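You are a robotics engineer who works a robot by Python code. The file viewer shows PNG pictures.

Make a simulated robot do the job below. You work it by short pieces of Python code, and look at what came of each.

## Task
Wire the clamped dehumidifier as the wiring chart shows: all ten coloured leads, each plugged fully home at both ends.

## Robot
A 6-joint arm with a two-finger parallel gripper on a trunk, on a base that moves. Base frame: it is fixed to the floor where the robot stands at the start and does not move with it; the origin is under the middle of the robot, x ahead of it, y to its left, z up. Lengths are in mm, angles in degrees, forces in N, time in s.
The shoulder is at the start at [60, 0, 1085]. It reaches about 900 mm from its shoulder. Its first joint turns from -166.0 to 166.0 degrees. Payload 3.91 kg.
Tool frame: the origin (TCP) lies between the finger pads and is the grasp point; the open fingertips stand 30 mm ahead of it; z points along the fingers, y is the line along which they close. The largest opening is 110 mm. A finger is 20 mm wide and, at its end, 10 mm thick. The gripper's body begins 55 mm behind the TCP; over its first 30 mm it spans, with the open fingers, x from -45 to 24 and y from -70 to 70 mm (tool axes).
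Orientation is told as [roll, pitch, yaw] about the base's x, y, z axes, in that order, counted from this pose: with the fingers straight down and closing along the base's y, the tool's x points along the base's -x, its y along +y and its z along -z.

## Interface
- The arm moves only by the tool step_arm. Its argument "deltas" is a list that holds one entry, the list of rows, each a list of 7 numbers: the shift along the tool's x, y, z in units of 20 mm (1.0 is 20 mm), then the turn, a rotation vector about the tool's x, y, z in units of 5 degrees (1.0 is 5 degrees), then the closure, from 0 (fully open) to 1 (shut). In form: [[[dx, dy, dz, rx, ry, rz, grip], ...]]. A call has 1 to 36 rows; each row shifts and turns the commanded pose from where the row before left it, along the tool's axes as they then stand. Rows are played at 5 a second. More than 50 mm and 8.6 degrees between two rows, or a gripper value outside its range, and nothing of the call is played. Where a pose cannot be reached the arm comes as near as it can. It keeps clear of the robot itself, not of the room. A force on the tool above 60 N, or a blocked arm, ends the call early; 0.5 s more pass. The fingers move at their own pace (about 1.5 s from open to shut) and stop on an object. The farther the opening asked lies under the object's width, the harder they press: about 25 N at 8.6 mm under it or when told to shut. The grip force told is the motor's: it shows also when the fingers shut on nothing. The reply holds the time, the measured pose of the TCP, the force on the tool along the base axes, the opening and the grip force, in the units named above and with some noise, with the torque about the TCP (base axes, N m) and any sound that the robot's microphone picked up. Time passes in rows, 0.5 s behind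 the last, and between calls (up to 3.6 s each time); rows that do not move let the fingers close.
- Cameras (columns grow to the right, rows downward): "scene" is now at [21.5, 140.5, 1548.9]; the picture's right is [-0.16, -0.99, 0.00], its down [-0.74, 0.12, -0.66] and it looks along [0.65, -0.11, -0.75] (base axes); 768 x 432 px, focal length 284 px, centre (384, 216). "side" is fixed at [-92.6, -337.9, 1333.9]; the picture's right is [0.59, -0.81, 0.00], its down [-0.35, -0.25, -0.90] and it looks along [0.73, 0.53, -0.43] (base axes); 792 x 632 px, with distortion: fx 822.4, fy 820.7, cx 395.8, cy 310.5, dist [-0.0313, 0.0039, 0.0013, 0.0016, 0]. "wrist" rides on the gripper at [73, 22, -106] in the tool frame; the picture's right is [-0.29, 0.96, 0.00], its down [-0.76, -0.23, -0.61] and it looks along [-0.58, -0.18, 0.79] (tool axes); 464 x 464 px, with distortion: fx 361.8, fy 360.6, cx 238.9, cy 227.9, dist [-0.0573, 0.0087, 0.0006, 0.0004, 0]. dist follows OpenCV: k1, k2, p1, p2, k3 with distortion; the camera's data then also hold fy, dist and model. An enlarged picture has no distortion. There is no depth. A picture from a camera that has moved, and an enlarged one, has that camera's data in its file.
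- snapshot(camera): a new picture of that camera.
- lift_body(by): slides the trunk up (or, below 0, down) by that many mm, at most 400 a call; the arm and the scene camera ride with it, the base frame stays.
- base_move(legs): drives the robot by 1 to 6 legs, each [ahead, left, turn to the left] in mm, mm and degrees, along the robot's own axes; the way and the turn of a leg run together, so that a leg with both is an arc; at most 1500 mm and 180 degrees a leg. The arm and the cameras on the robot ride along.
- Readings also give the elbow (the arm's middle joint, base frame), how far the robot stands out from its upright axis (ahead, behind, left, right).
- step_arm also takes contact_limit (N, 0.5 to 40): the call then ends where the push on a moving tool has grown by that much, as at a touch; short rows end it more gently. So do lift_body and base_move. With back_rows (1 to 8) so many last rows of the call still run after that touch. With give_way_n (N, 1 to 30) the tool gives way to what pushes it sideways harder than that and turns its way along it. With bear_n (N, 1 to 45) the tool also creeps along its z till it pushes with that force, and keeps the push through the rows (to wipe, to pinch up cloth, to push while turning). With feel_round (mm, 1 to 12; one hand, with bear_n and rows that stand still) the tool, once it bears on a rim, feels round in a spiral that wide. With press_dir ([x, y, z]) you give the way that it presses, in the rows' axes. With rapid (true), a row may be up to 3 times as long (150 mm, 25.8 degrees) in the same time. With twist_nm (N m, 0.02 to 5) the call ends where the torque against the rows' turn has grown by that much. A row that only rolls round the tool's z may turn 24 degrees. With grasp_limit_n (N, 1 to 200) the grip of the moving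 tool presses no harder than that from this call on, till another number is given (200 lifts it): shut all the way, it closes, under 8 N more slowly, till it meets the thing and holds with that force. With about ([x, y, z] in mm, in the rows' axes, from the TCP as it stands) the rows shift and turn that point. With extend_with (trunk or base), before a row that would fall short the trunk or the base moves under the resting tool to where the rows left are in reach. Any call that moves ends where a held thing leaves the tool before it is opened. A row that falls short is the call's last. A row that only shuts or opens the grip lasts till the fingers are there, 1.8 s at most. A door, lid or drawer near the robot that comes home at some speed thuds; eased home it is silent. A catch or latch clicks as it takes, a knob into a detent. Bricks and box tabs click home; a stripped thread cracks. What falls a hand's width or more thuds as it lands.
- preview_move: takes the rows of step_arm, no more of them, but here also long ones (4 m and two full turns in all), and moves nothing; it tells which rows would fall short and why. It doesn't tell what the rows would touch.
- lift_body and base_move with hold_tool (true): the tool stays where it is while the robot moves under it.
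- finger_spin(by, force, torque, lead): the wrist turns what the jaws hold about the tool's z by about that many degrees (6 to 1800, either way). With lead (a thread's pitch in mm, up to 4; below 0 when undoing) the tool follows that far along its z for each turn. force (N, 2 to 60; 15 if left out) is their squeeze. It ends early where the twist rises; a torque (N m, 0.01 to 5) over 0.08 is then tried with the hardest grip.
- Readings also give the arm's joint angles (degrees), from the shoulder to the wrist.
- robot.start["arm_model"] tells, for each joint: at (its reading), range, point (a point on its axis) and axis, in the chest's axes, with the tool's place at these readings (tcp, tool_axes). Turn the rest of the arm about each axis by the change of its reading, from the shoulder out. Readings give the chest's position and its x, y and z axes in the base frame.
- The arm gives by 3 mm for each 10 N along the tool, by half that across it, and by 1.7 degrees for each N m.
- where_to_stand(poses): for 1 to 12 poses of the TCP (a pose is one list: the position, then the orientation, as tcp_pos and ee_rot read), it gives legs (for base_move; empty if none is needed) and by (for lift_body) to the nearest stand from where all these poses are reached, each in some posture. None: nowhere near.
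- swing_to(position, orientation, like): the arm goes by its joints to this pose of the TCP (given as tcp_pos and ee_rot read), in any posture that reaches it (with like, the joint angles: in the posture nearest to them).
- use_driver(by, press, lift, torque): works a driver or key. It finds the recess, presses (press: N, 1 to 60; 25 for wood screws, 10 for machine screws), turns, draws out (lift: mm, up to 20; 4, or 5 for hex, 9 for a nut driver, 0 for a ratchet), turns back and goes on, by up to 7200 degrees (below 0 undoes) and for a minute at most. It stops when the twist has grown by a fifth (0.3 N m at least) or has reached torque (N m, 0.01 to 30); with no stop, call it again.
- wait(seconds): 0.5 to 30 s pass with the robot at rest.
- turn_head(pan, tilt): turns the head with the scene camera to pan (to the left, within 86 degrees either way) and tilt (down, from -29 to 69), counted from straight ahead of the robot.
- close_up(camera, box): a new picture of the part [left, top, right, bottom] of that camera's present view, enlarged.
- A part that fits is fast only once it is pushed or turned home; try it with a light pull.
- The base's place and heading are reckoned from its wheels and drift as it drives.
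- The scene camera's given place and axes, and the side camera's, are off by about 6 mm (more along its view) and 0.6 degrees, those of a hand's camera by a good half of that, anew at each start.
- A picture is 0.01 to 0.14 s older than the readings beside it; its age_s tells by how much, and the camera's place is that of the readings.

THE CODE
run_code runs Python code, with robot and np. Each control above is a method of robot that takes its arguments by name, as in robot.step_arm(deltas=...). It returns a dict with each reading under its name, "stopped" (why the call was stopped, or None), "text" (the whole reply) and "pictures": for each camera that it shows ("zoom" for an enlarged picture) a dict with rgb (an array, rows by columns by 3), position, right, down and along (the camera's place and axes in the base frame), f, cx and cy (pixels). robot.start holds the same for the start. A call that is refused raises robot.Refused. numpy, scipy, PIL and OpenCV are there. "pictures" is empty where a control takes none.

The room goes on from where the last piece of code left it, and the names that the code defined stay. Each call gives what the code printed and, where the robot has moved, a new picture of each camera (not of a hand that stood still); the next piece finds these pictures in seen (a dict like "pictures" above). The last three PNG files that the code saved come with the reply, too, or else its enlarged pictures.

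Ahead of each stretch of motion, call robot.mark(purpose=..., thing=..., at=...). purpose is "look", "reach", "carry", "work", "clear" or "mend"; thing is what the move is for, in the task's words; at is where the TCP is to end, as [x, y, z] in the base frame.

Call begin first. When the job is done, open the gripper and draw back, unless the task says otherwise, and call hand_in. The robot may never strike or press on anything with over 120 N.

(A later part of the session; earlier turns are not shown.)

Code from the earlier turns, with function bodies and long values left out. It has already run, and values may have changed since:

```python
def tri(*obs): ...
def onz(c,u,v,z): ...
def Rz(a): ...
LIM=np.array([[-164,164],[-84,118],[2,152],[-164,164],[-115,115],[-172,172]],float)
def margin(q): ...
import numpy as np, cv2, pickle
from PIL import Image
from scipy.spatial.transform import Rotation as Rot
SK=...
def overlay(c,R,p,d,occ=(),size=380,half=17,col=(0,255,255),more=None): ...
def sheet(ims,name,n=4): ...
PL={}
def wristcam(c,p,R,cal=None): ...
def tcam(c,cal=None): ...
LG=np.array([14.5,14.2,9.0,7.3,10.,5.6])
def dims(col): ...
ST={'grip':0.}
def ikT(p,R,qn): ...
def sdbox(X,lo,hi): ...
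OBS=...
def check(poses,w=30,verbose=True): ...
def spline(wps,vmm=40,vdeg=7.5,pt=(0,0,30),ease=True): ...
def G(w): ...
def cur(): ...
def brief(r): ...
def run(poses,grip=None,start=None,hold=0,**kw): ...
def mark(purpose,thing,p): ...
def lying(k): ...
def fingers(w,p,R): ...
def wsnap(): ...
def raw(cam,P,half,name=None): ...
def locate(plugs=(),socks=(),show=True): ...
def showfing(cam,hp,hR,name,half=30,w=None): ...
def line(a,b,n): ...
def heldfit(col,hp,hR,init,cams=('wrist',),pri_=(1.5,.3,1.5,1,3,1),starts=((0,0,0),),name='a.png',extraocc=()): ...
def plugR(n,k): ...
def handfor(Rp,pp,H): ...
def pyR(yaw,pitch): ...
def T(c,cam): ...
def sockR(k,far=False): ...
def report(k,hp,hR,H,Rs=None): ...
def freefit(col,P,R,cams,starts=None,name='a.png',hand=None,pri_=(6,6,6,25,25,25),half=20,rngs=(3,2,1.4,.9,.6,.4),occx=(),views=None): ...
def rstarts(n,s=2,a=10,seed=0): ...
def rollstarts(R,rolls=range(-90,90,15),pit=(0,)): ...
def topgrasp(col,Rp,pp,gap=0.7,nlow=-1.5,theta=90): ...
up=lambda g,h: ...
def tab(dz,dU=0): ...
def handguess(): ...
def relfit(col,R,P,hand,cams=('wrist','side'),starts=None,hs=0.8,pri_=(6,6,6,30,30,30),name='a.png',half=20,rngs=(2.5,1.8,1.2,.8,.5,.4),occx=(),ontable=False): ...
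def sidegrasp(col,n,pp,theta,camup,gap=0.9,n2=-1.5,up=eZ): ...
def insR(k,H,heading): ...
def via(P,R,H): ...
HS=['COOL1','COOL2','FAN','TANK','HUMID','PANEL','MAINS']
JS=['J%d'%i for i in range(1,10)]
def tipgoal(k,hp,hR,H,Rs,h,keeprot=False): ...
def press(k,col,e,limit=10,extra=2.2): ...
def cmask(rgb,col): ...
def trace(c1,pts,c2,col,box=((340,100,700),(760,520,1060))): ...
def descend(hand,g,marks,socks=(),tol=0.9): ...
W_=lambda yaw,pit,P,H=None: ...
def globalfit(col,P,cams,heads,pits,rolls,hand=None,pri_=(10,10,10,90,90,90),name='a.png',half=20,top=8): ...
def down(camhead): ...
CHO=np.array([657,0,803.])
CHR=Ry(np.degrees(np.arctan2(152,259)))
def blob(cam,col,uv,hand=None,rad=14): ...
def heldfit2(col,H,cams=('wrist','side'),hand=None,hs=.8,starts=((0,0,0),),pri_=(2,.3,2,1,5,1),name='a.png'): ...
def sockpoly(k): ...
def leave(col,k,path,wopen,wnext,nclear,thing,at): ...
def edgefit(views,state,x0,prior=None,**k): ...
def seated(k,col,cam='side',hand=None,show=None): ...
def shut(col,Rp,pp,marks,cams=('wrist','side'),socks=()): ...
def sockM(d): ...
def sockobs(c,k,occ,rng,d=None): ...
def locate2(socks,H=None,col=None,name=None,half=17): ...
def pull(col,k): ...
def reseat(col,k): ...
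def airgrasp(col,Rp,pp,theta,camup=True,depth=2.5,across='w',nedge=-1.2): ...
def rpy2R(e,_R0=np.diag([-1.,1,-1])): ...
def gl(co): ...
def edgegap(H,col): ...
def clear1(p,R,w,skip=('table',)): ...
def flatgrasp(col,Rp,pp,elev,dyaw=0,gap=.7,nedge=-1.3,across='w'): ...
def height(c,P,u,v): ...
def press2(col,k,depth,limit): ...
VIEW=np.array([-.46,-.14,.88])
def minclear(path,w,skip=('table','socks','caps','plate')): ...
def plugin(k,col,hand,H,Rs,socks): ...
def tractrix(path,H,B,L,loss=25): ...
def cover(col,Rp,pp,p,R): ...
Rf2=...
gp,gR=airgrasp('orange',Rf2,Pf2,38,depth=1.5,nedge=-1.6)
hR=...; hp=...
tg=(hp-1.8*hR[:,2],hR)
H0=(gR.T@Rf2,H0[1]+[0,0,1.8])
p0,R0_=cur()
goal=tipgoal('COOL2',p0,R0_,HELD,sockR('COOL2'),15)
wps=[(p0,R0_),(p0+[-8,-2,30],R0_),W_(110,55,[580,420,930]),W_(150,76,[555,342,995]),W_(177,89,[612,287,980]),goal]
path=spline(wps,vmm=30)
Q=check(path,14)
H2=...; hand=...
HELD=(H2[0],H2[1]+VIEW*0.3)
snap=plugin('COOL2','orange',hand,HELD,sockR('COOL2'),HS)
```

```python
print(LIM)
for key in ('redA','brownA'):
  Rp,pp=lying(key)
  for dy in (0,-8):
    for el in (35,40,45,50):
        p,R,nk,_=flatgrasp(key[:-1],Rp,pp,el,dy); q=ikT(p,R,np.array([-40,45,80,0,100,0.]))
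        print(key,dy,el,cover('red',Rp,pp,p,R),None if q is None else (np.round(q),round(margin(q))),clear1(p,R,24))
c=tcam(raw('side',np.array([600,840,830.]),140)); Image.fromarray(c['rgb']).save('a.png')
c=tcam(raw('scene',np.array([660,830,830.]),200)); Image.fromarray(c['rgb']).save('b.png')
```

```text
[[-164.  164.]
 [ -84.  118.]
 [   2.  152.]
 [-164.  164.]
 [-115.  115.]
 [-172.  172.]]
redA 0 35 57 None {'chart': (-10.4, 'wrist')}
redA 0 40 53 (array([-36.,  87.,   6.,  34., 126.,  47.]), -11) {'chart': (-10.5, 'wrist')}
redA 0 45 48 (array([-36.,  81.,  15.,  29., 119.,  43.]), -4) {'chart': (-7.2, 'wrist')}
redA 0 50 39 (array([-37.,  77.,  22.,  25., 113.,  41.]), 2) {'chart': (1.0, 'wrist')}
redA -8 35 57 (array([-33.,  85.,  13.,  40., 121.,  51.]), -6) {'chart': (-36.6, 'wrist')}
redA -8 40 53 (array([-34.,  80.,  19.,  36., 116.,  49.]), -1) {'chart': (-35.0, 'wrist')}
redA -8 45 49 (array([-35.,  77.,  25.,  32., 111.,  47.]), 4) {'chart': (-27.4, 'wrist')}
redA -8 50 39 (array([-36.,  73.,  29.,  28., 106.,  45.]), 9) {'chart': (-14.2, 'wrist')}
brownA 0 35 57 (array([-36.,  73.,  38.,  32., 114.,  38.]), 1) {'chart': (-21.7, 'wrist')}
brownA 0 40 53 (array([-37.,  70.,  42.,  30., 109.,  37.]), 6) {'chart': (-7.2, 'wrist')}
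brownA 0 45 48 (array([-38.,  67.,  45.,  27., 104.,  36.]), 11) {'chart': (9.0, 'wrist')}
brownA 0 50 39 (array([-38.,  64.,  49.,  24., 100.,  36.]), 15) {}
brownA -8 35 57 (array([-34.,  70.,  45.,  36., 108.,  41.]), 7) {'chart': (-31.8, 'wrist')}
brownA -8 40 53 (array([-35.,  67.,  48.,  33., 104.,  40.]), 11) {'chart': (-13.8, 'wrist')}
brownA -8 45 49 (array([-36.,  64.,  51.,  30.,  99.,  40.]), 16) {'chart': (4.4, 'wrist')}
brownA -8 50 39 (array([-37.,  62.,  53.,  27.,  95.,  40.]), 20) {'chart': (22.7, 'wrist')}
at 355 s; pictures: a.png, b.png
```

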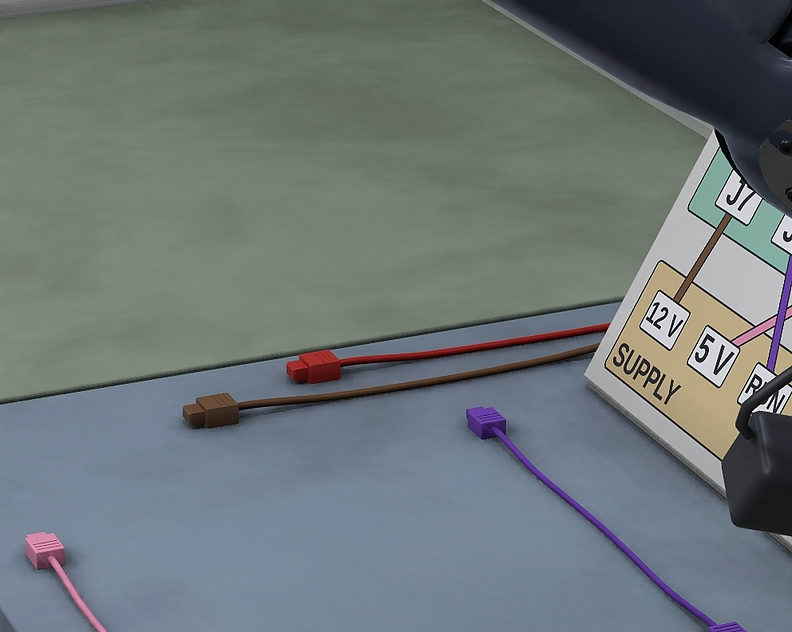

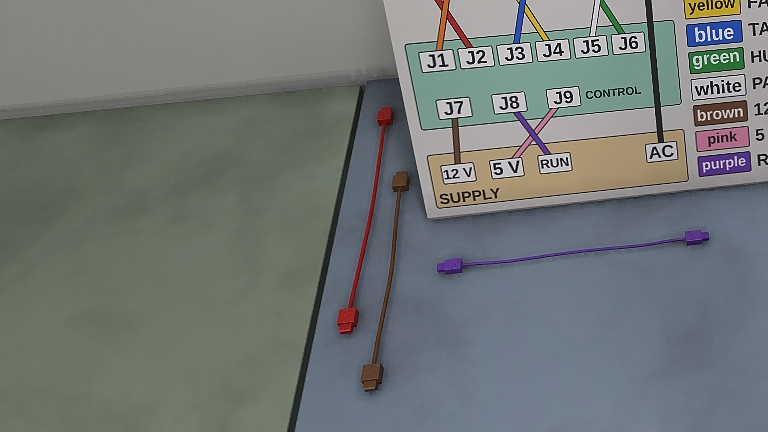

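```python
ims=[]
for key in ('redB','brownB'):
    Rp,pp=lying(key); col=key[:-1]; c=tcam(raw('scene',pp-Rp[:,0]*4,20))
    st=lambda x,vi:(Rz(x[2])@Rp,pp+[x[0],x[1],0],LG)
    x,sc=max([edgefit([(c,[])],st,s,rngs=(2,1.4,.9,.6)) for s in ((0,0,0),(2,0,0),(-2,0,0),(0,2,0),(0,-2,0))],key=lambda o:o[1][0])
    print(key,x,sc); ims.append(overlay(c,*st(x,0),size=400,half=20))
    for dy in (0,-6,-12,-18):
      for el in (35,42):
        p,R,nk,_=flatgrasp(col,Rp,pp,el,dy); q=ikT(p,R,np.array([-30,45,80,0,30,0.]))
        print(key,dy,el,None if q is None else (np.round(q),round(margin(q))),clear1(p,R,24))
sheet(ims,'a.png',2)
c=T(dict(robot.snapshot(camera='scene')['pictures']['scene']),'scene'); c2=T(dict(robot.snapshot(camera='side')['pictures']['side']),'side')
print('chart corners',tri((c,281,229),(c2,440,273)),tri((c,259,116),(c2,526,109)))
```

```text
redB [-0.21 -3.07  1.34] [0.7086154477381756]
redB 0 35 (array([-42.,  68.,  49., -66.,  39., -90.]), 47) {'chart': (2.0, 'body')}
redB 0 42 (array([ -41.,   68.,   45.,  -51.,   41., -105.]), 43) {'chart': (1.5, 'body')}
redB -6 35 (array([-44.,  70.,  44., -64.,  46., -90.]), 42) {'chart': (10.5, 'body')}
redB -6 42 (array([ -43.,   70.,   40.,  -51.,   48., -102.]), 38) {'chart': (9.7, 'body')}
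redB -12 35 (array([-45.,  73.,  37., -61.,  53., -89.]), 35) {'chart': (20.7, 'body')}
redB -12 42 (array([-43.,  73.,  34., -50.,  55., -99.]), 32) {'chart': (18.2, 'body')}
redB -18 35 (array([-46.,  77.,  30., -59.,  61., -90.]), 28) {}
redB -18 42 (array([-44.,  77.,  26., -49.,  62., -98.]), 24) {}
brownB [-0.32 -2.77  1.13] [0.7565354740097882]
brownB 0 35 (array([-48.,  56.,  74., -82.,  39., -67.]), 62) {'chart': (7.6, 'finger')}
brownB 0 42 (array([-46.,  55.,  71., -66.,  37., -83.]), 63) {'chart': (7.4, 'finger')}
brownB -6 35 (array([-49.,  58.,  70., -76.,  45., -69.]), 60) {'chart': (10.3, 'finger')}
brownB -6 42 (array([-47.,  57.,  68., -63.,  43., -81.]), 61) {'chart': (10.1, 'finger')}
brownB -12 35 (array([-50.,  60.,  65., -71.,  51., -70.]), 58) {'chart': (13.5, 'finger')}
brownB -12 42 (array([-48.,  59.,  63., -60.,  49., -80.]), 59) {'chart': (12.8, 'finger')}
brownB -18 35 (array([-51.,  62.,  60., -67.,  57., -70.]), 56) {'chart': (17.1, 'finger')}
brownB -18 42 (array([-49.,  61.,  59., -57.,  55., -79.]), 57) {'chart': (16.0, 'finger')}
chart corners (array([676.34, 800.02, 801.42]), [1.3, 1.3]) (array([ 821.16,  790.81, 1063.56]), [0.2, 0.2])
at 355 s; pictures: a.png
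```

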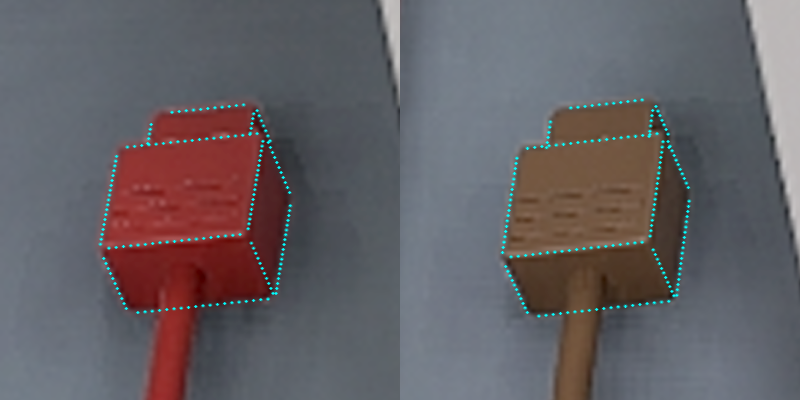

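```python
def gpts(w):
    P=[];N=[]
    def add(n,xs,ys,zs,r=0):
        for x in xs:
            for y in ys:
                for z in zs: P.append((x,y,z,r)); N.append(n)
    h=w/2
    add('tip',(-10,0,10),(-h-10,-h,h,h+10),(30,20,10))
    add('finger',(-11,11),(-h-16,-h,h,h+16),(1,-15,-30,-45))
    add('body',(-24,-12,0,12,24),np.linspace(-1,1,9)*max(62,h+16),(-45,-55,-65,-75,-85,-95,-105))
    add('conn',(-45,),(-20,0,20),(-58,-80,-102))
    add('cam',(81,),(24.5,),(-117,),25); add('cam',(55,),(16,),(-125,),10); add('cam',(75,),(22,),(-150,),10)
    add('wrist',(0,),(0,),(-135,-155,-175),46); add('wrist',(0,),(0,),(-205,),68)
    return np.array(P),np.array(N)
OBS['chart']=lambda X:sdbox((X-CHO)@CHR,(0,372,-5),(200,801,300))   # with the room behind it
OBS['back']=lambda X:900-X[:,0]
PL['redB']=PL['redB']+[-.1,-1.5,1.0]; PL['brownB']=PL['brownB']+[-.15,-1.4,.9]
Rp,pp=lying('redB'); gp,gR,nk,(HR,_)=flatgrasp('red',Rp,pp,37,-12,gap=.6,nedge=-1.0); print(nk,clear1(gp,gR,25),cover('red',Rp,pp,gp,gR))
HV=(HR,gR.T@(pp-gp))
p0,R0_=cur()
pre=(gp-6*gR[:,2]+[0,2,17],gR)
a=(p0-24*R0_[:,2]+[0,0,8],R0_)
path=line((p0,R0_),a,2)+spline([a,(a[0]+[-22,6,28],R0_),W_(-140,72,[570,440,985],HV),W_(-80,36,[600,710,950],HV),W_(-24,8,[720,868,885],HV),(pre[0]+[-28,10,18],gR),pre],vmm=42,vdeg=8)
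Q=check(path,25); print(minclear(path[2:],25))
```

```text
(np.float64(-9.628193873676977), np.float64(-3.8999999999999773)) {'chart': (2.3, 'body')} 58
31 rows; q end [-45.  70.  38. -57.  53. -94.] margin 25 max dq [6. 4. 5. 6. 8. 5.] J6 [33. 90.] {'table': (21.2, 'tip', 30), 'chart': (5.5, 'body', 30), 'housing': (27.1, 'tip', 0), 'wallL': (29.5, 'tip', 0), 'socks': (8.7, 'tip', 0)}
5.451347421436367
at 355 s; pictures: none, as the robot has not moved
```

```python
gp,gR,nk,(HR,_)=flatgrasp('red',Rp,pp,37,-15,gap=.6,nedge=-1.0); print(nk,clear1(gp,gR,26))
HV=(HR,gR.T@(pp-gp))
pre=(gp-6*gR[:,2]+[0,3,17],gR)
path=line((p0,R0_),a,2)+spline([a,(a[0]+[-22,6,28],R0_),W_(-140,72,[570,440,985],HV),W_(-80,36,[600,710,950],HV),W_(-26,8,[720,874,885],HV),(pre[0]+[-28,12,18],gR),pre],vmm=42,vdeg=8)
Q=check(path,26); print(minclear(path[2:],26))
if Q is not None and minclear(path[2:],26)>8:
    r=leave('orange','COOL2',path,18.5,26,4,'red lead, far plug',gp)
    hand=locate(['redB'],show=True)
    Image.fromarray(seated('COOL2','orange','side')).save('b.png')
```

```text
(np.float64(-9.628193873676977), np.float64(-3.8999999999999773)) {'chart': (5.3, 'body')}
31 rows; q end [-45.  72.  35. -56.  57. -93.] margin 25 max dq [6. 4. 5. 6. 8. 5.] J6 [33. 90.] {'table': (21.2, 'tip', 30), 'chart': (9.7, 'body', 30), 'housing': (27.1, 'tip', 0), 'wallL': (29.0, 'tip', 0), 'socks': (8.7, 'tip', 0)}
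9.67213091625922
t 356.8 p [ 569.75  289.55 1006.3 ] F [0.19 0.46 0.4 ] w 18.4 gf 0.0 q [ 31.   7. 104.  29.  40. -49.] stopped: None
  err [ 1.64  1.38 -2.07] rot [ 0.03 -0.17  0.19]
t 363.2 p [802.04 862.71 847.1 ] F [-0.11  0.98 -0.5 ] w 26.5 gf 0.1 q [-45.  72.  35. -57.  57. -93.] stopped: None
  err [ 2.42 -1.13  0.95] rot [-0.12 -0.17 -0.02]
used ['redB'] res 0.017419157931388398 true-reading [-1.46  0.71 -1.16] [-0.17 -0.12  0.22]
COOL2 orange side gap -0.52 [-0.   -0.5  -0.52 -0.37  1.51  0.75] score 0.67
at 363 s; pictures: scene, wrist, side, a.png, b.png
```

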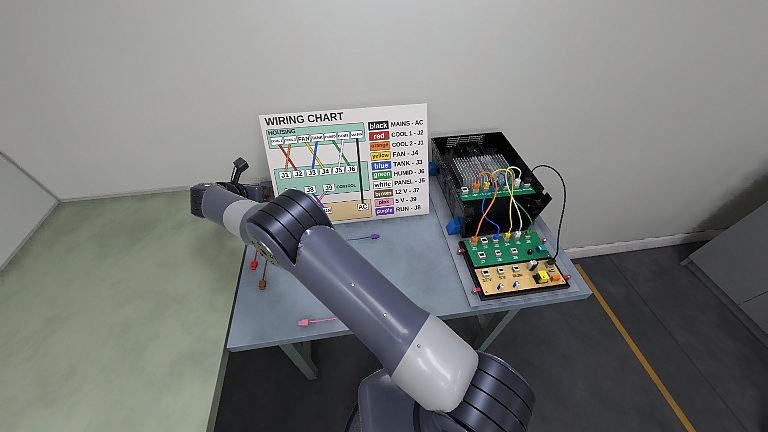

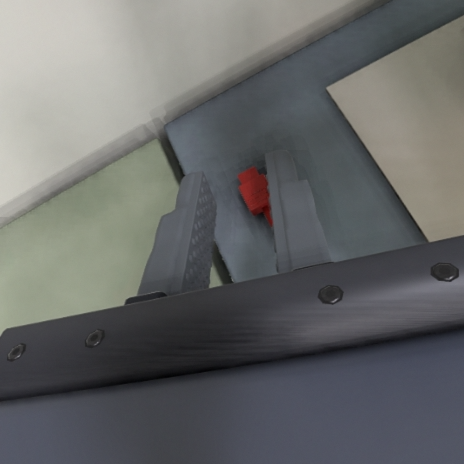

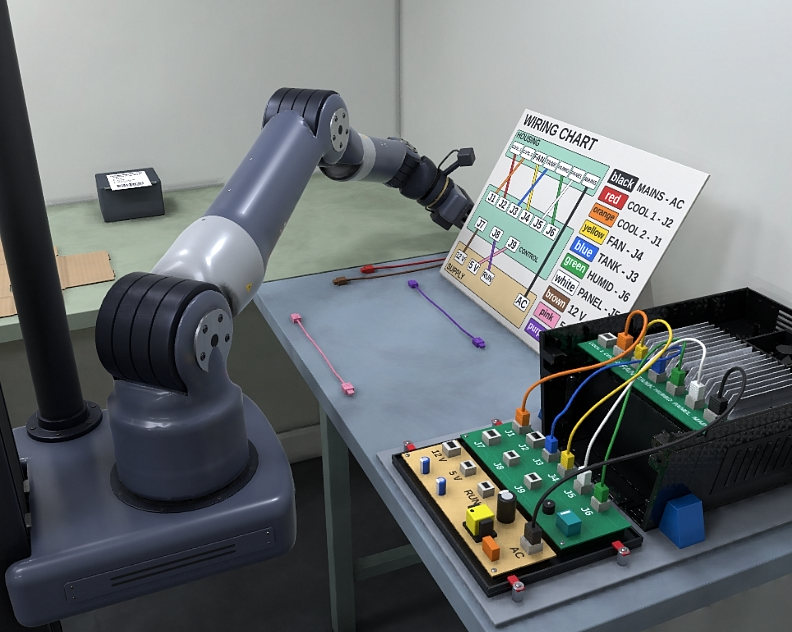

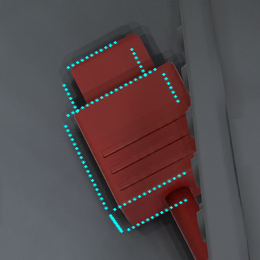

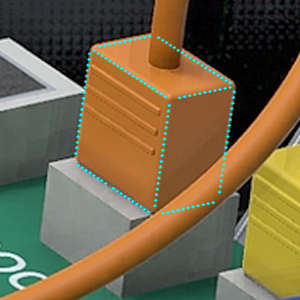

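```python
def tablefit(col,Rp,pp,hand,cams=('wrist',),span=4.5,step=1.5,name='a.png'):
    d=dims(col); occ=fingers(ST['r']['gripper_width'],*hand); V=[]
    for cam in cams:
        c0=raw(cam,pp-Rp[:,0]*4,22); V.append((wristcam(c0,*hand) if cam=='wrist' else tcam(c0),occ))
    st=lambda x,vi:(Rz(x[2])@Rp,pp+[x[0],x[1],0],d); g=np.arange(-span,span+.1,step)
    res=sorted([edgefit(V,st,(a,b,0),rngs=(1.2,.8,.5)) for a in g for b in g],key=lambda o:-sum(o[1]))
    x,sc=res[0]; print('table fit',x,sc,[(np.round(o[0],1).tolist(),round(sum(o[1]),2)) for o in res[1:6]])
    sheet([overlay(c,*st(x,0),o,size=400,half=20) for c,o in V],name); return st(x,0)[:2]
hand=handguess(); print(hand[0]-ST['p'])
Rp2,pp2=tablefit('red',Rp,pp,hand)
cw=wristcam(wsnap(),*hand)
for z in (799,805): print(onz(cw,327,87,z),onz(cw,428,240,z))
print('table edge',onz(cw,167,125,799),onz(cw,232,280,799))
```

```text
[ 0.48 -0.97 -0.7 ]
table fit [ 2.09 -3.23 -0.38] [0.8474081506876032] [([2.1, -3.2, -0.4], 0.85), ([4.0, -3.3, -1.2], 0.69), ([4.0, -3.3, -1.2], 0.69), ([2.1, -1.5, -0.2], 0.64), ([2.1, -1.5, -0.1], 0.63)]
[863.25 788.72 799.  ] [766.83 792.54 799.  ]
[859.55 790.88 805.  ] [766.43 794.57 805.  ]
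table edge [895.32 876.87 799.  ] [794.4  882.31 799.  ]
at 363 s; pictures: a.png
```

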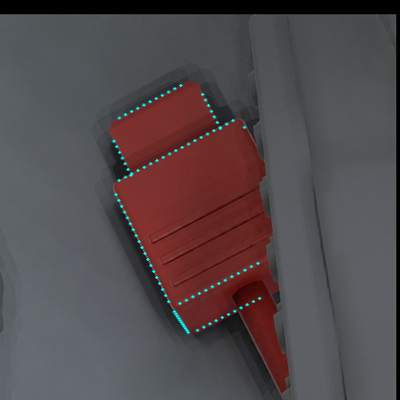

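```python
PL['redB']=np.array([pp2[0],pp2[1],PL['redB'][2]-.38]); Rp,pp=lying('redB')
gp,gR,nk,(HR,_)=flatgrasp('red',Rp,pp,37,-15,gap=.6,nedge=-1.0)
OBS['chart']=lambda X:sdbox((X-CHO)@CHR,(0,372,-5),(18,801,300))
print(clear1(gp,gR,26))
a=(gp+[0,0,9.],gR); b=(gp+[0,0,2.],gR); c=(gp+[0,0,-0.3],gR)
r=run(line(hand,a,3)+line(a,b,2)+line(b,c,4),start=hand,contact_limit=2.5)
hand=handguess(); Rp2,pp2=tablefit('red',Rp,pp,hand,span=1.5)
hp,hR=hand; print('plug in tool',hR.T@(pp2-hp),'planned',gR.T@(pp-gp),'height',hp[2]-gp[2])
```

```text
{'chart': (12.6, 'body')}
t 365.9 p [804.91 859.41 825.6 ] F [ 0.51 -0.86  1.4 ] w 26.4 gf 0.0 q [-44.  74.  35. -58.  55. -91.] stopped: stopped in row 9: the force on the tool changed by as much as was asked; the commanded pose now lies on the row's line, as far along as the tool got
  err [-1.42  3.    0.36] rot [-0.09 -0.29 -0.06]
table fit [-1.74  1.89  0.16] [0.8874584256894535] [([0.2, 1.8, 0.2], 0.59), ([-1.8, 0.2, 0.1], 0.55), ([1.9, 1.8, 0.4], 0.49), ([-1.9, -1.8, -0.5], 0.36), ([0.2, 0.1, -0.1], 0.33)]
plug in tool [-1.04 -0.73 34.46] planned [-1.23 -1.81 35.15] height -0.6949341890898495
at 366 s; pictures: scene, wrist, side, a.png
```

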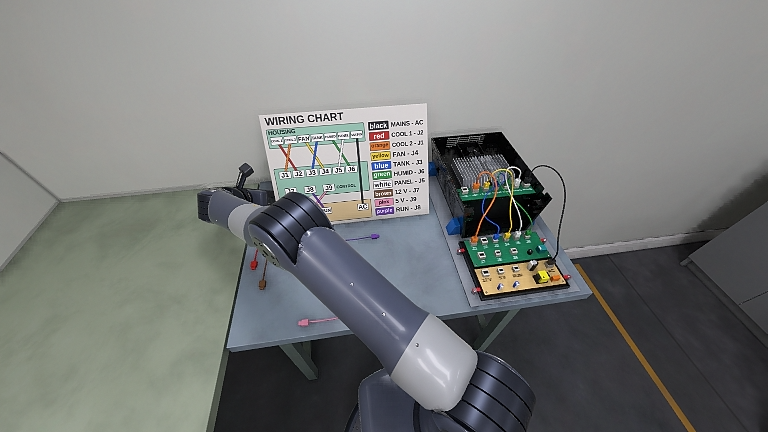

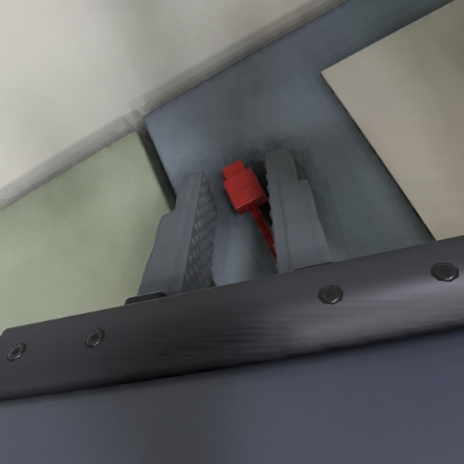

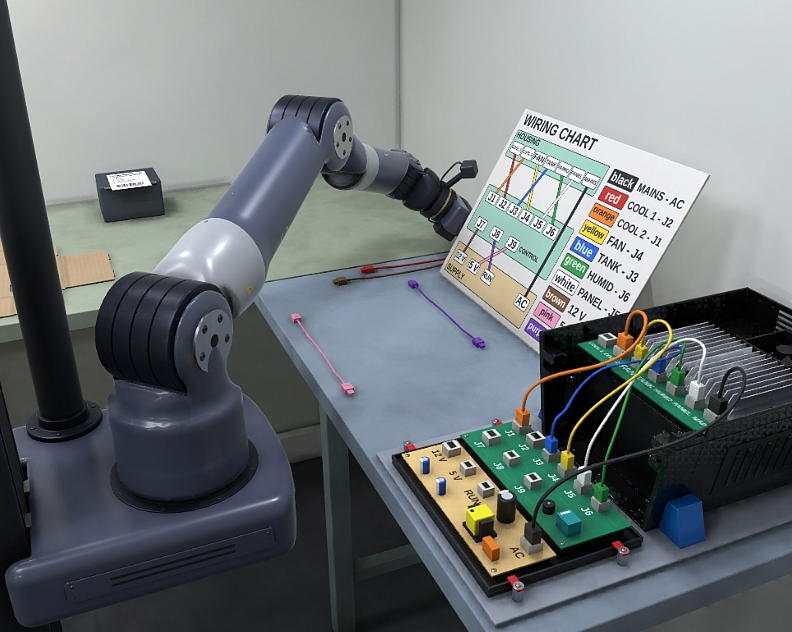

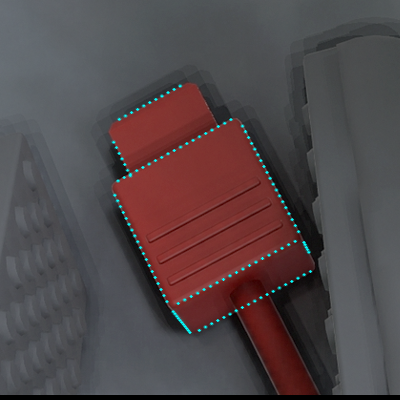

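```python
tg=(hp+np.array([-0.2,0,0.6]),hR)
r=run([tg]*6,1.0,start=(hp,hR))
H0=(HR,gR.T@(pp-gp)); H0[1][1]=0
hand=handguess()
HELD=heldfit2('red',H0,cams=('wrist',),hand=hand,hs=.8,pri_=(1.5,.3,.4,1,3,1),starts=((0,0,0),(1.5,0,0),(-1.5,0,0)))
edgegap(HELD,'red')
p0,R0_=cur()
goal=tipgoal('J2',p0,R0_,HELD,sockR('J2'),15)
wps=[(p0,R0_),W_(-17,3,[826,858,832]),W_(-21,10,[735,880,955]),W_(-35,15,[600,862,1072]),W_(-75,25,[495,700,1078]),W_(-90,30,[470,555,1052]),W_(-92,42,[468,440,985]),W_(-110,66,[470,345,905]),W_(-160,86,[497,288,872]),goal]
path=spline(wps,vmm=28)
Q=check(path,14); print(minclear(path,14))
```

```text
t 367.7 p [804.37 859.56 825.6 ] F [-1.13  0.14  1.7 ] w 13.3 gf 24.8 q [-44.  74.  35. -58.  56. -91.] stopped: None
  err [-0.65  0.36  0.15] rot [-0.07  0.09 -0.2 ]
held [ 0.81  0.2  36.04] theta 36.0 x [ 1.94 -0.2   1.1   0.06  1.04  0.13  0.    0.    0.  ] score [0.91] [0.9, 0.32]
finger end stands 2.0 behind the plug face
48 rows; q end [ 41.  14. 122.  57.  27. -88.] margin 6 max dq [7. 3. 5. 6. 6. 6.] J6 [ 27. 109.] {'table': (9.3, 'tip', 0), 'chart': (16.4, 'body', 0), 'boards': (31.9, 'tip', 47), 'socks': (9.2, 'tip', 47)}
16.357468134589098
at 368 s; pictures: scene, wrist, side, a.png
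```

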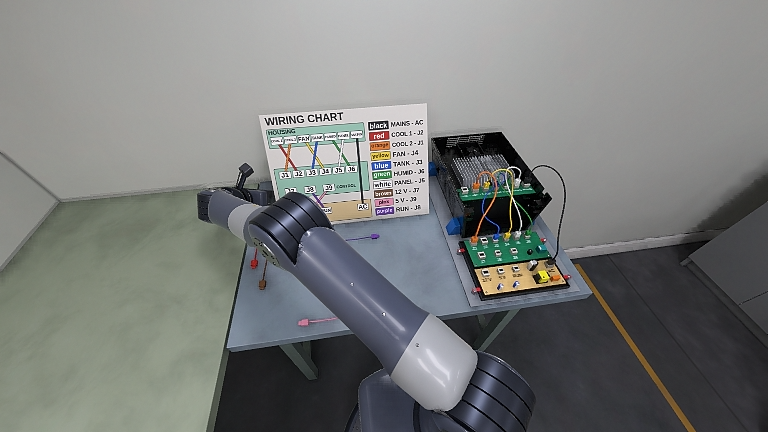

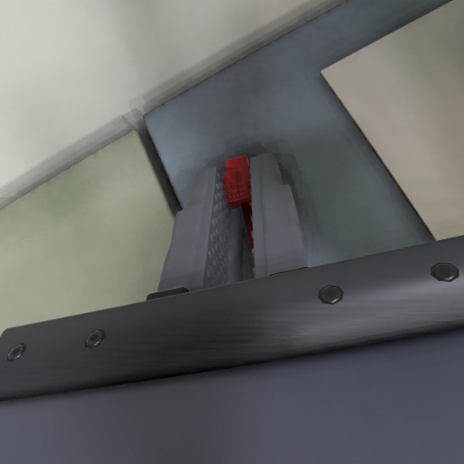

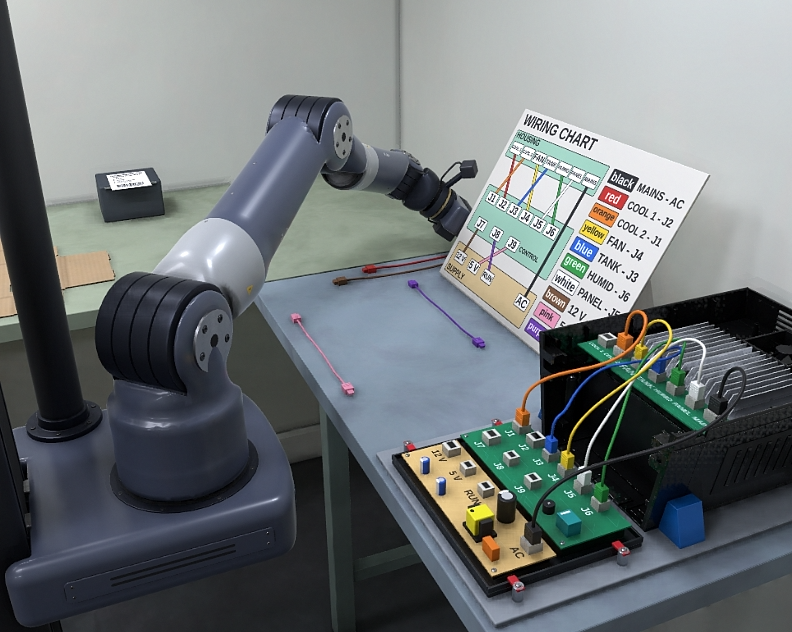

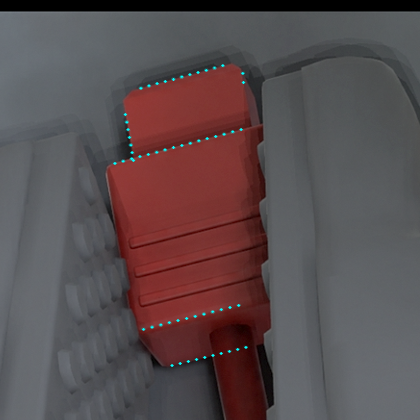

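```python
wps=[(p0,R0_),W_(-17,2,[826,858,832]),W_(-21,4,[735,880,955]),W_(-35,6,[600,862,1072]),W_(-75,10,[500,705,1080]),W_(-88,14,[475,600,1072])]
path=spline(wps,vmm=28)
Q=check(path,14); print(minclear(path,14))
if Q is not None and minclear(path,14)>8:
    mark('carry','red plug to J2',goal[0])
    r=run(path,1.0,hold=1)
    H2=heldfit2('red',HELD,hs=1.,pri_=(1,.3,1,1,3,1))
```

```text
26 rows; q end [-46.  18.  76. -30. 113. -52.] margin -2 max dq [3. 3. 4. 2. 7. 6.] J6 [ 56. 117.] {'table': (9.2, 'tip', 0), 'chart': (16.4, 'body', 0)}
16.41125424949973
t 372.3 p [ 505.38  761.62 1105.  ] F [-0.3  -0.87  1.4 ] w 13.4 gf 24.6 q [-59.  34.  55. -39. 115. -63.] stopped: None out of reach, approached as far as the arm can: row 20 (row 20: joint 5 at its end (1 is at the shoulder); short by 8.0 mm and 2.0 degrees)
  err [ 30.92 137.83   5.93] rot [-4.59 -1.42 20.04]
held [ 0.12  0.02 37.31] theta 36.1 x [ 0.62  0.18 -1.31  0.32 -0.16  1.21  2.91  8.71 -1.1 ] score [0.84 0.82] []
at 374 s; pictures: scene, wrist, side, a.png
```

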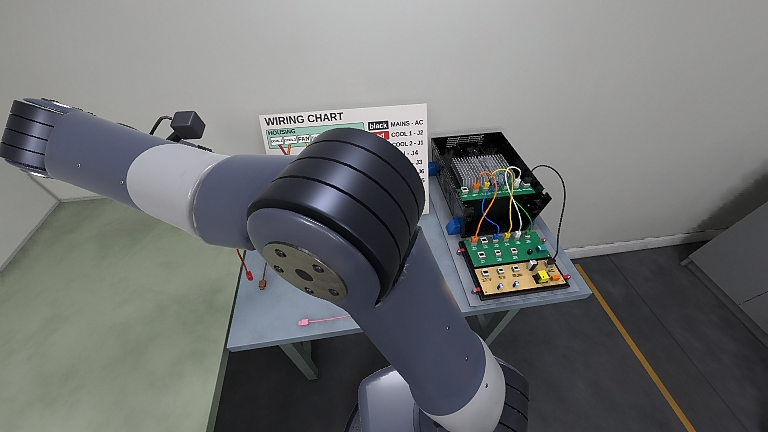

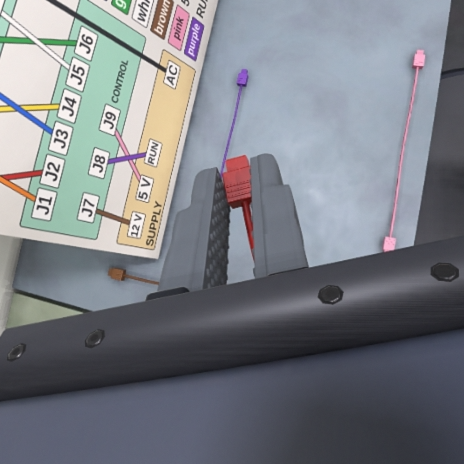

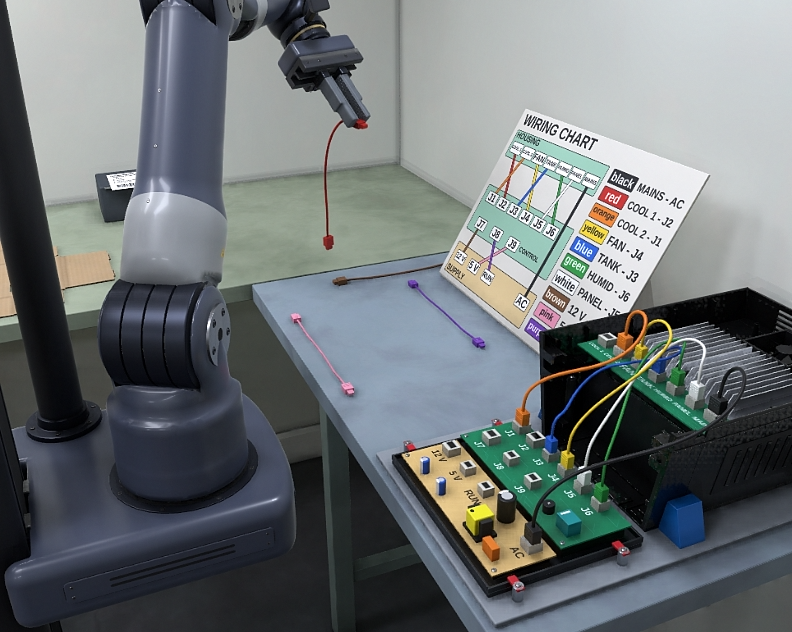

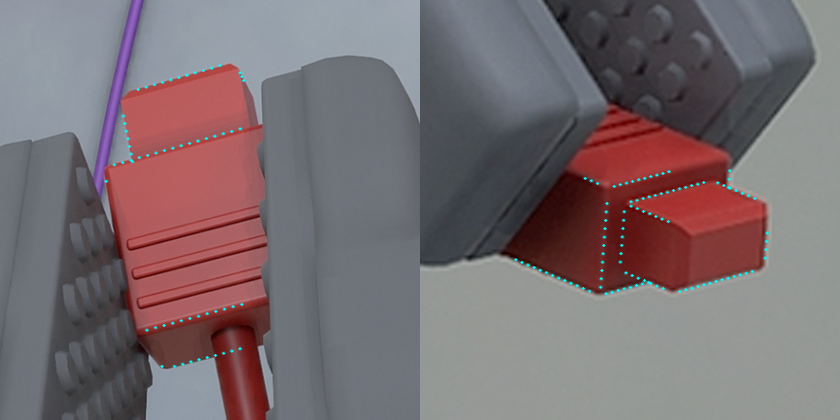

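```python
P,res=tri(blob('scene','red',(248,276)),blob('side','red',(328,243))); print(P,res)
p0,R0_=cur(); print(p0+R0_@HELD[1],Rot.from_matrix(R0_@HELD[0]).as_euler('ZYX',degrees=True))
Rh_,Ph_=globalfit('red',P,('side','scene'),(0,45,90,135),(85,),(0,),pri_=(6,6,6,40,40,40),top=3)
def ok(path,w,skip=2,need=8):
    Q=check(path,w); c=minclear(path[skip:],w); print('clear',round(c,1))
    return Q is not None and c>need and min(margin(q) for q in Q[skip:])>2
goal=tipgoal('J2',p0,R0_,HELD,sockR('J2'),20)
wps=[(p0,R0_),W_(-78,26,[492,655,1070]),W_(-90,34,[470,540,1030]),W_(-92,44,[468,435,972]),W_(-110,66,[470,345,905]),W_(-160,86,[495,288,878]),goal]
path=spline(wps,vmm=28); print(ok(path,14))
```

```text
[494.4  841.54 870.62] [1.0, 1.0]
[ 515.04  737.52 1080.  ] [-67.86   9.24   0.44]
[0.14 0.14] [491.95 839.64 866.35] [179.57  77.05  50.57] n [-0.22  0.   -0.97] w [-0.76 -0.63  0.17]
[0.11 0.15] [494.11 842.07 865.06] [ 15.22  84.82 -83.89] n [ 0.09  0.02 -1.  ] w [-0.98 -0.16 -0.09]
[0.12 0.14] [493.11 840.35 865.66] [-135.88   81.67 -134.51] n [-0.1  -0.1  -0.99] w [ 0.02  0.99 -0.1 ]
30 rows; q end [ 41.  13. 121.  55.  28. -86.] margin 1 max dq [7. 5. 5. 5. 6. 6.] J6 [ 28. 114.] {'socks': (13.5, 'tip', 29)}
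clear 36.9
True
at 376 s; pictures: a.png
```

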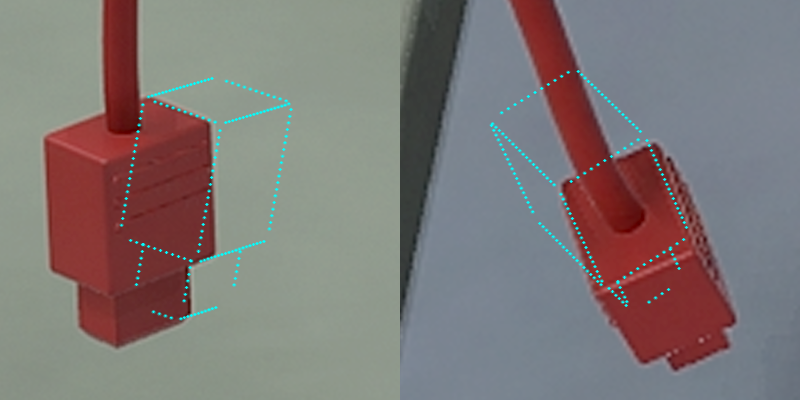

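```python
mark('carry','red plug to J2',goal[0])
r=run(path,1.0,hold=1)
hand=locate2(JS,HELD,'red',name='b.png')
H2=heldfit2('red',HELD,hand=hand,hs=.3,pri_=(1,.3,1,1,3,1))
report('J2',*hand,H2)
```

```text
t 382.4 p [498.25 276.66 894.3 ] F [0.81 0.01 0.4 ] w 13.4 gf 24.5 q [ 40.  13. 121.  54.  28. -85.] stopped: None
  err [-1.08 -0.76  0.22] rot [-0.2   0.27 -0.02]
locate2 {'J1': 0.99, 'J2': 0.99, 'J3': 0.93, 'J4': 0.99, 'J5': 0.99, 'J6': 1.0, 'J7': 0.99, 'J8': 0.99, 'J9': 0.99} x [-0.82 -0.63 -0.11 -0.01  0.03  0.01] true-reading [-0.07 -0.32 -0.33]
held [ 0.93  0.22 35.64] theta 35.7 x [-0.25 -0.02  0.33 -0.1   0.28  0.35  0.    0.    0.  ] score [0.92] []
tip-socket [-1.65 -1.28 20.02] rot [-0.64  0.04  0.11]
at 383 s; pictures: scene, wrist, side, b.png, a.png
```

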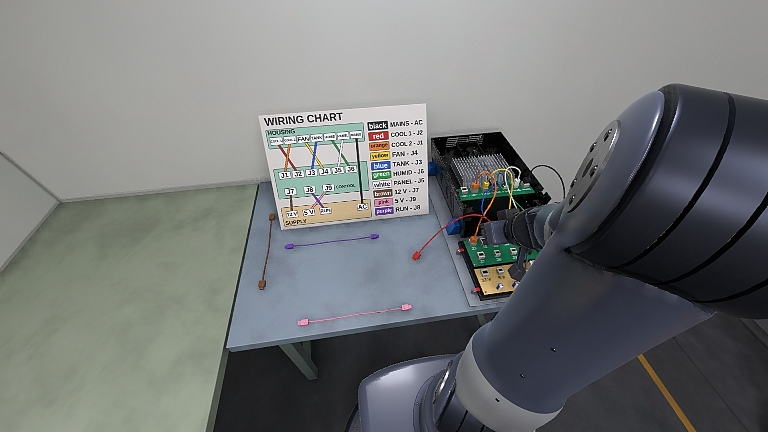

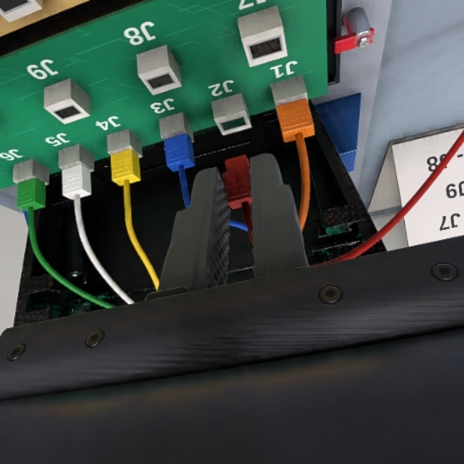

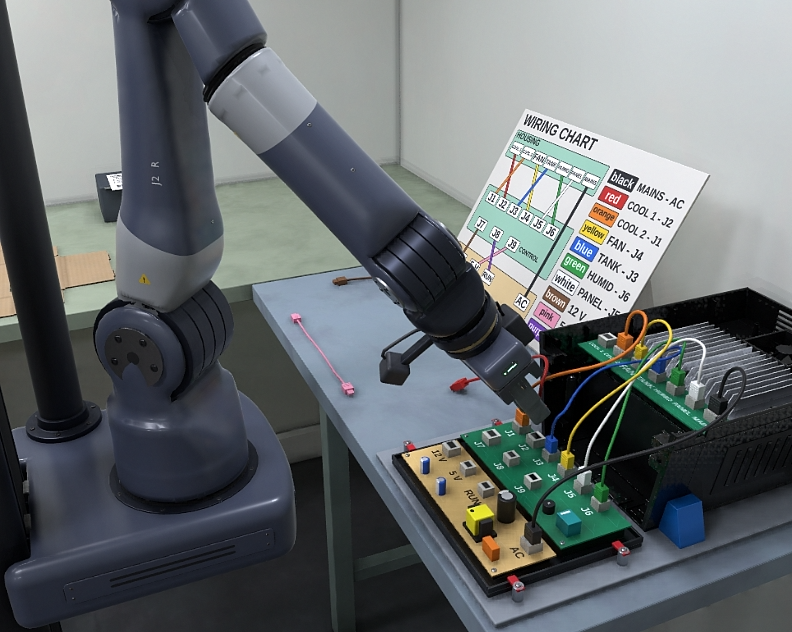

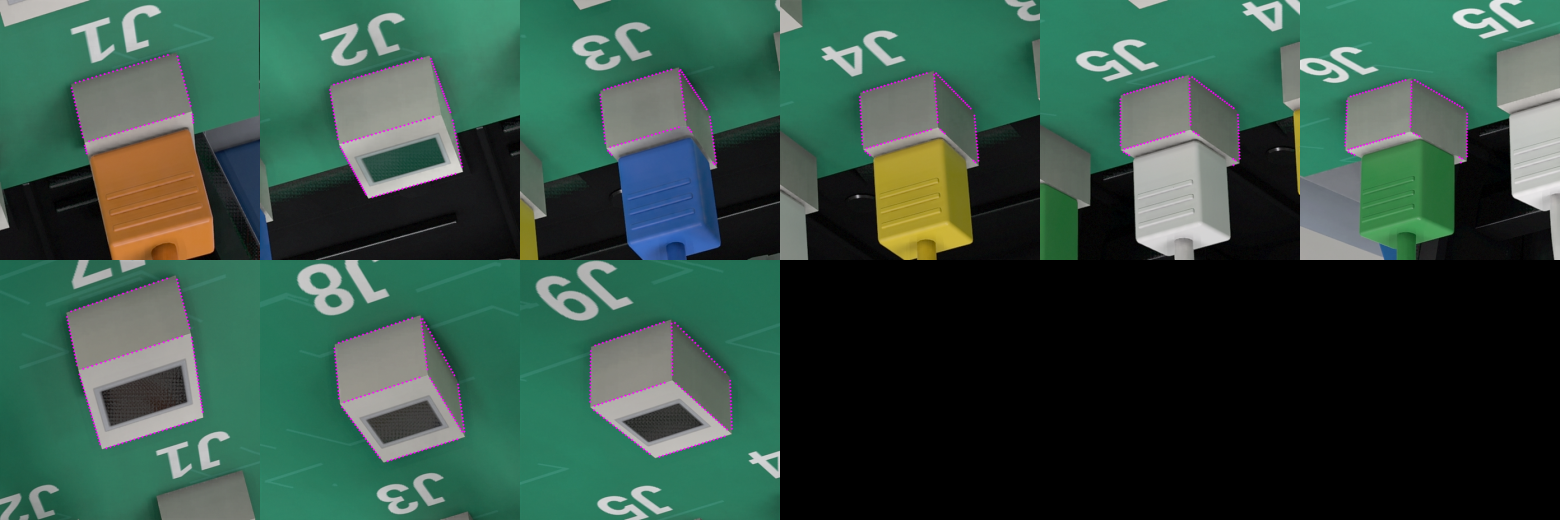

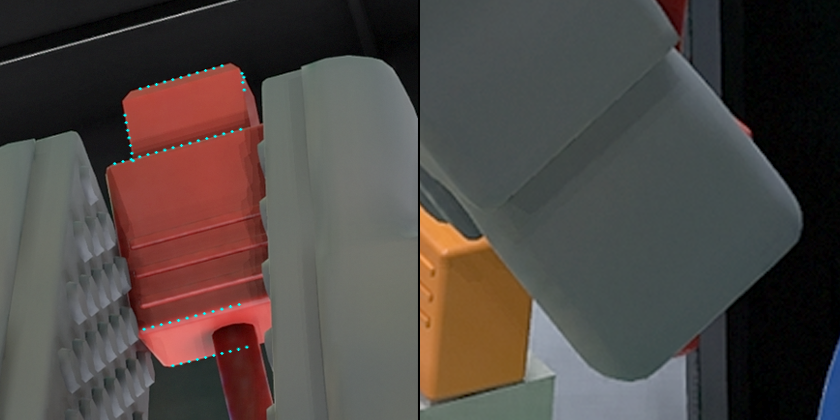

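```python
HELD=(H2[0],H2[1]+VIEW*0.9)
snap=plugin('J2','red',hand,HELD,sockR('J2'),JS); print(snap)
```

```text
tip-socket [-0.85 -1.43 19.62] rot [-0.64  0.04  0.11]
t 385.0 p [499.53 278.23 876.  ] F [-2.13 -0.33  1.9 ] w 13.4 gf 24.3 q [ 41.  16. 122.  61.  26. -93.] stopped: stopped in row 5: the force on the tool changed by as much as was asked; the commanded pose now lies on the row's line, as far along as the tool got
  err [ 0.52  0.84 -0.94] rot [ 0.32 -0.23  0.12]
locate2 {'J1': 0.99, 'J2': 0.92, 'J3': 0.99, 'J4': 0.99, 'J5': 0.99, 'J6': 0.99, 'J7': 0.99, 'J8': 0.97, 'J9': 0.99} x [-0.54  0.12 -0.72  0.02  0.12  0.05] true-reading [-0.54 -0.15 -1.19]
tip-socket [0.   0.92 0.49] rot [ 0.27 -0.03  0.14]
False
at 385 s; pictures: scene, wrist, side, 1865_zoom.png, 1867_zoom.png, 1869_zoom.png
```

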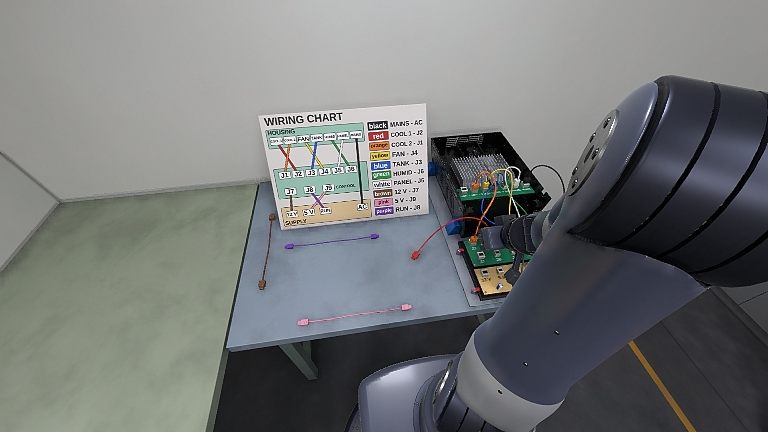

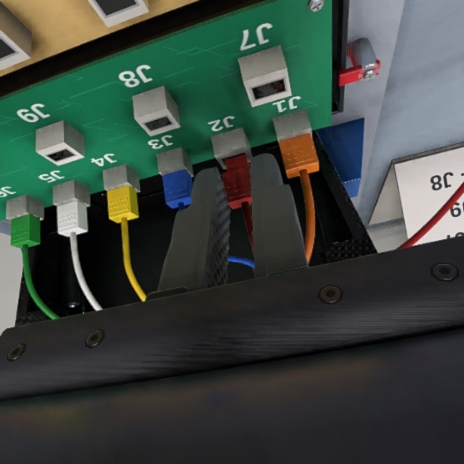

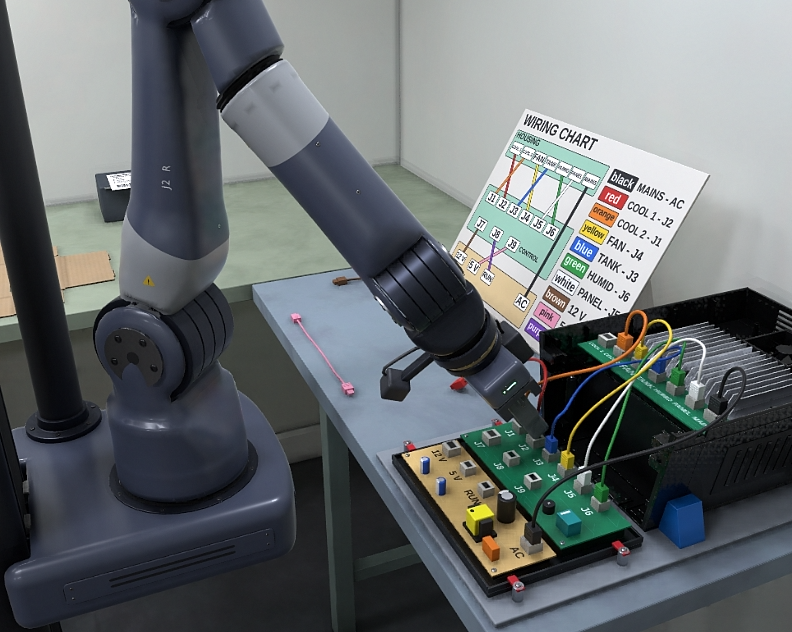

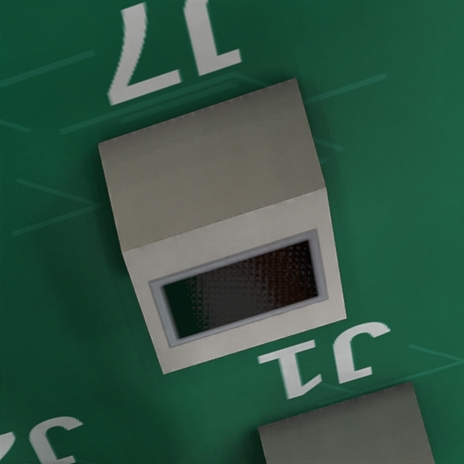

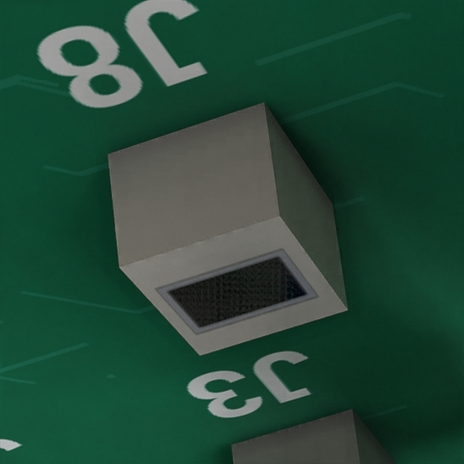

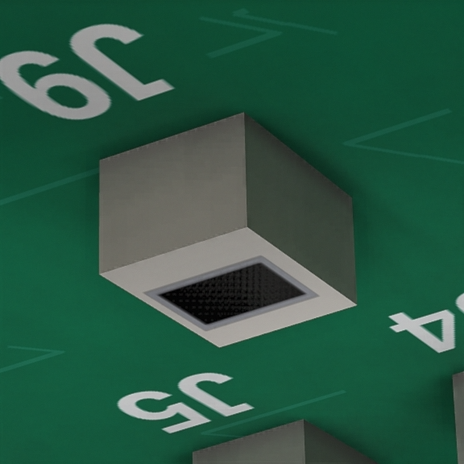

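```python
hand=locate2(JS,HELD,'red'); hp,hR=hand
c=wristcam(raw('wrist',SK['J2']+[0,0,4],16),*hand)
Image.fromarray(cv2.resize((255*(c['rgb']/255.)**.55).astype(np.uint8),None,fx=1.8,fy=1.8)).save('a.png')
c=tcam(raw('side',SK['J2']+[0,0,8],25)); im=(255*(c['rgb']/255.)**.6).astype(np.uint8); Image.fromarray(im).save('b.png')
Image.fromarray(overlay(c,hR@HELD[0],hp+hR@HELD[1],LG,[],size=500,half=22)).save('c.png')
print(ST['r']['text'])
```

```text
locate2 {'J1': 0.99, 'J2': 0.91, 'J3': 0.98, 'J4': 0.99, 'J5': 0.99, 'J6': 0.99, 'J7': 0.99, 'J8': 0.97, 'J9': 0.99} x [-0.54  0.12 -0.72  0.02  0.12  0.05] true-reading [-0.54 -0.15 -1.19]
clock: 385.0
tcp_pos: [571.6, -14.8, 876.0]
ee_rot: [1.0, -35.9, -32.6]
ft_force: [-2.0, 0.8, 1.9]
torque: [0.0, 0.04, 0.0]
gripper_width: 13.4
gripper_force: 24.3
joint angles: [40.6, 15.9, 0.0, 122.4, 61.3, 26.1, -92.7]
elbow: [408.8, 238.1, 1311.3]
joints allow a turn about the tool's z of: [260.0, -80.0]
trunk travel left (down, up): [-395.0, 195.0]
robot x, y, heading: [333.3, 332.8, -31.6]
stands out: [412.0, 296.0, 296.0, 296.0]
chest position: [334.7, 337.3, 954.9]
chest axes: [[0.8514, -0.5245, 0.0], [0.5245, 0.8514, -0.0001], [0.0001, 0.0, 1.0]]
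head pan, tilt: [-9.2, 48.5]
stopped in row 5: the force on the tool changed by as much as was asked; the commanded pose now lies on the row's line, as far along as the tool got
at 385 s; pictures: a.png, b.png, c.png
```

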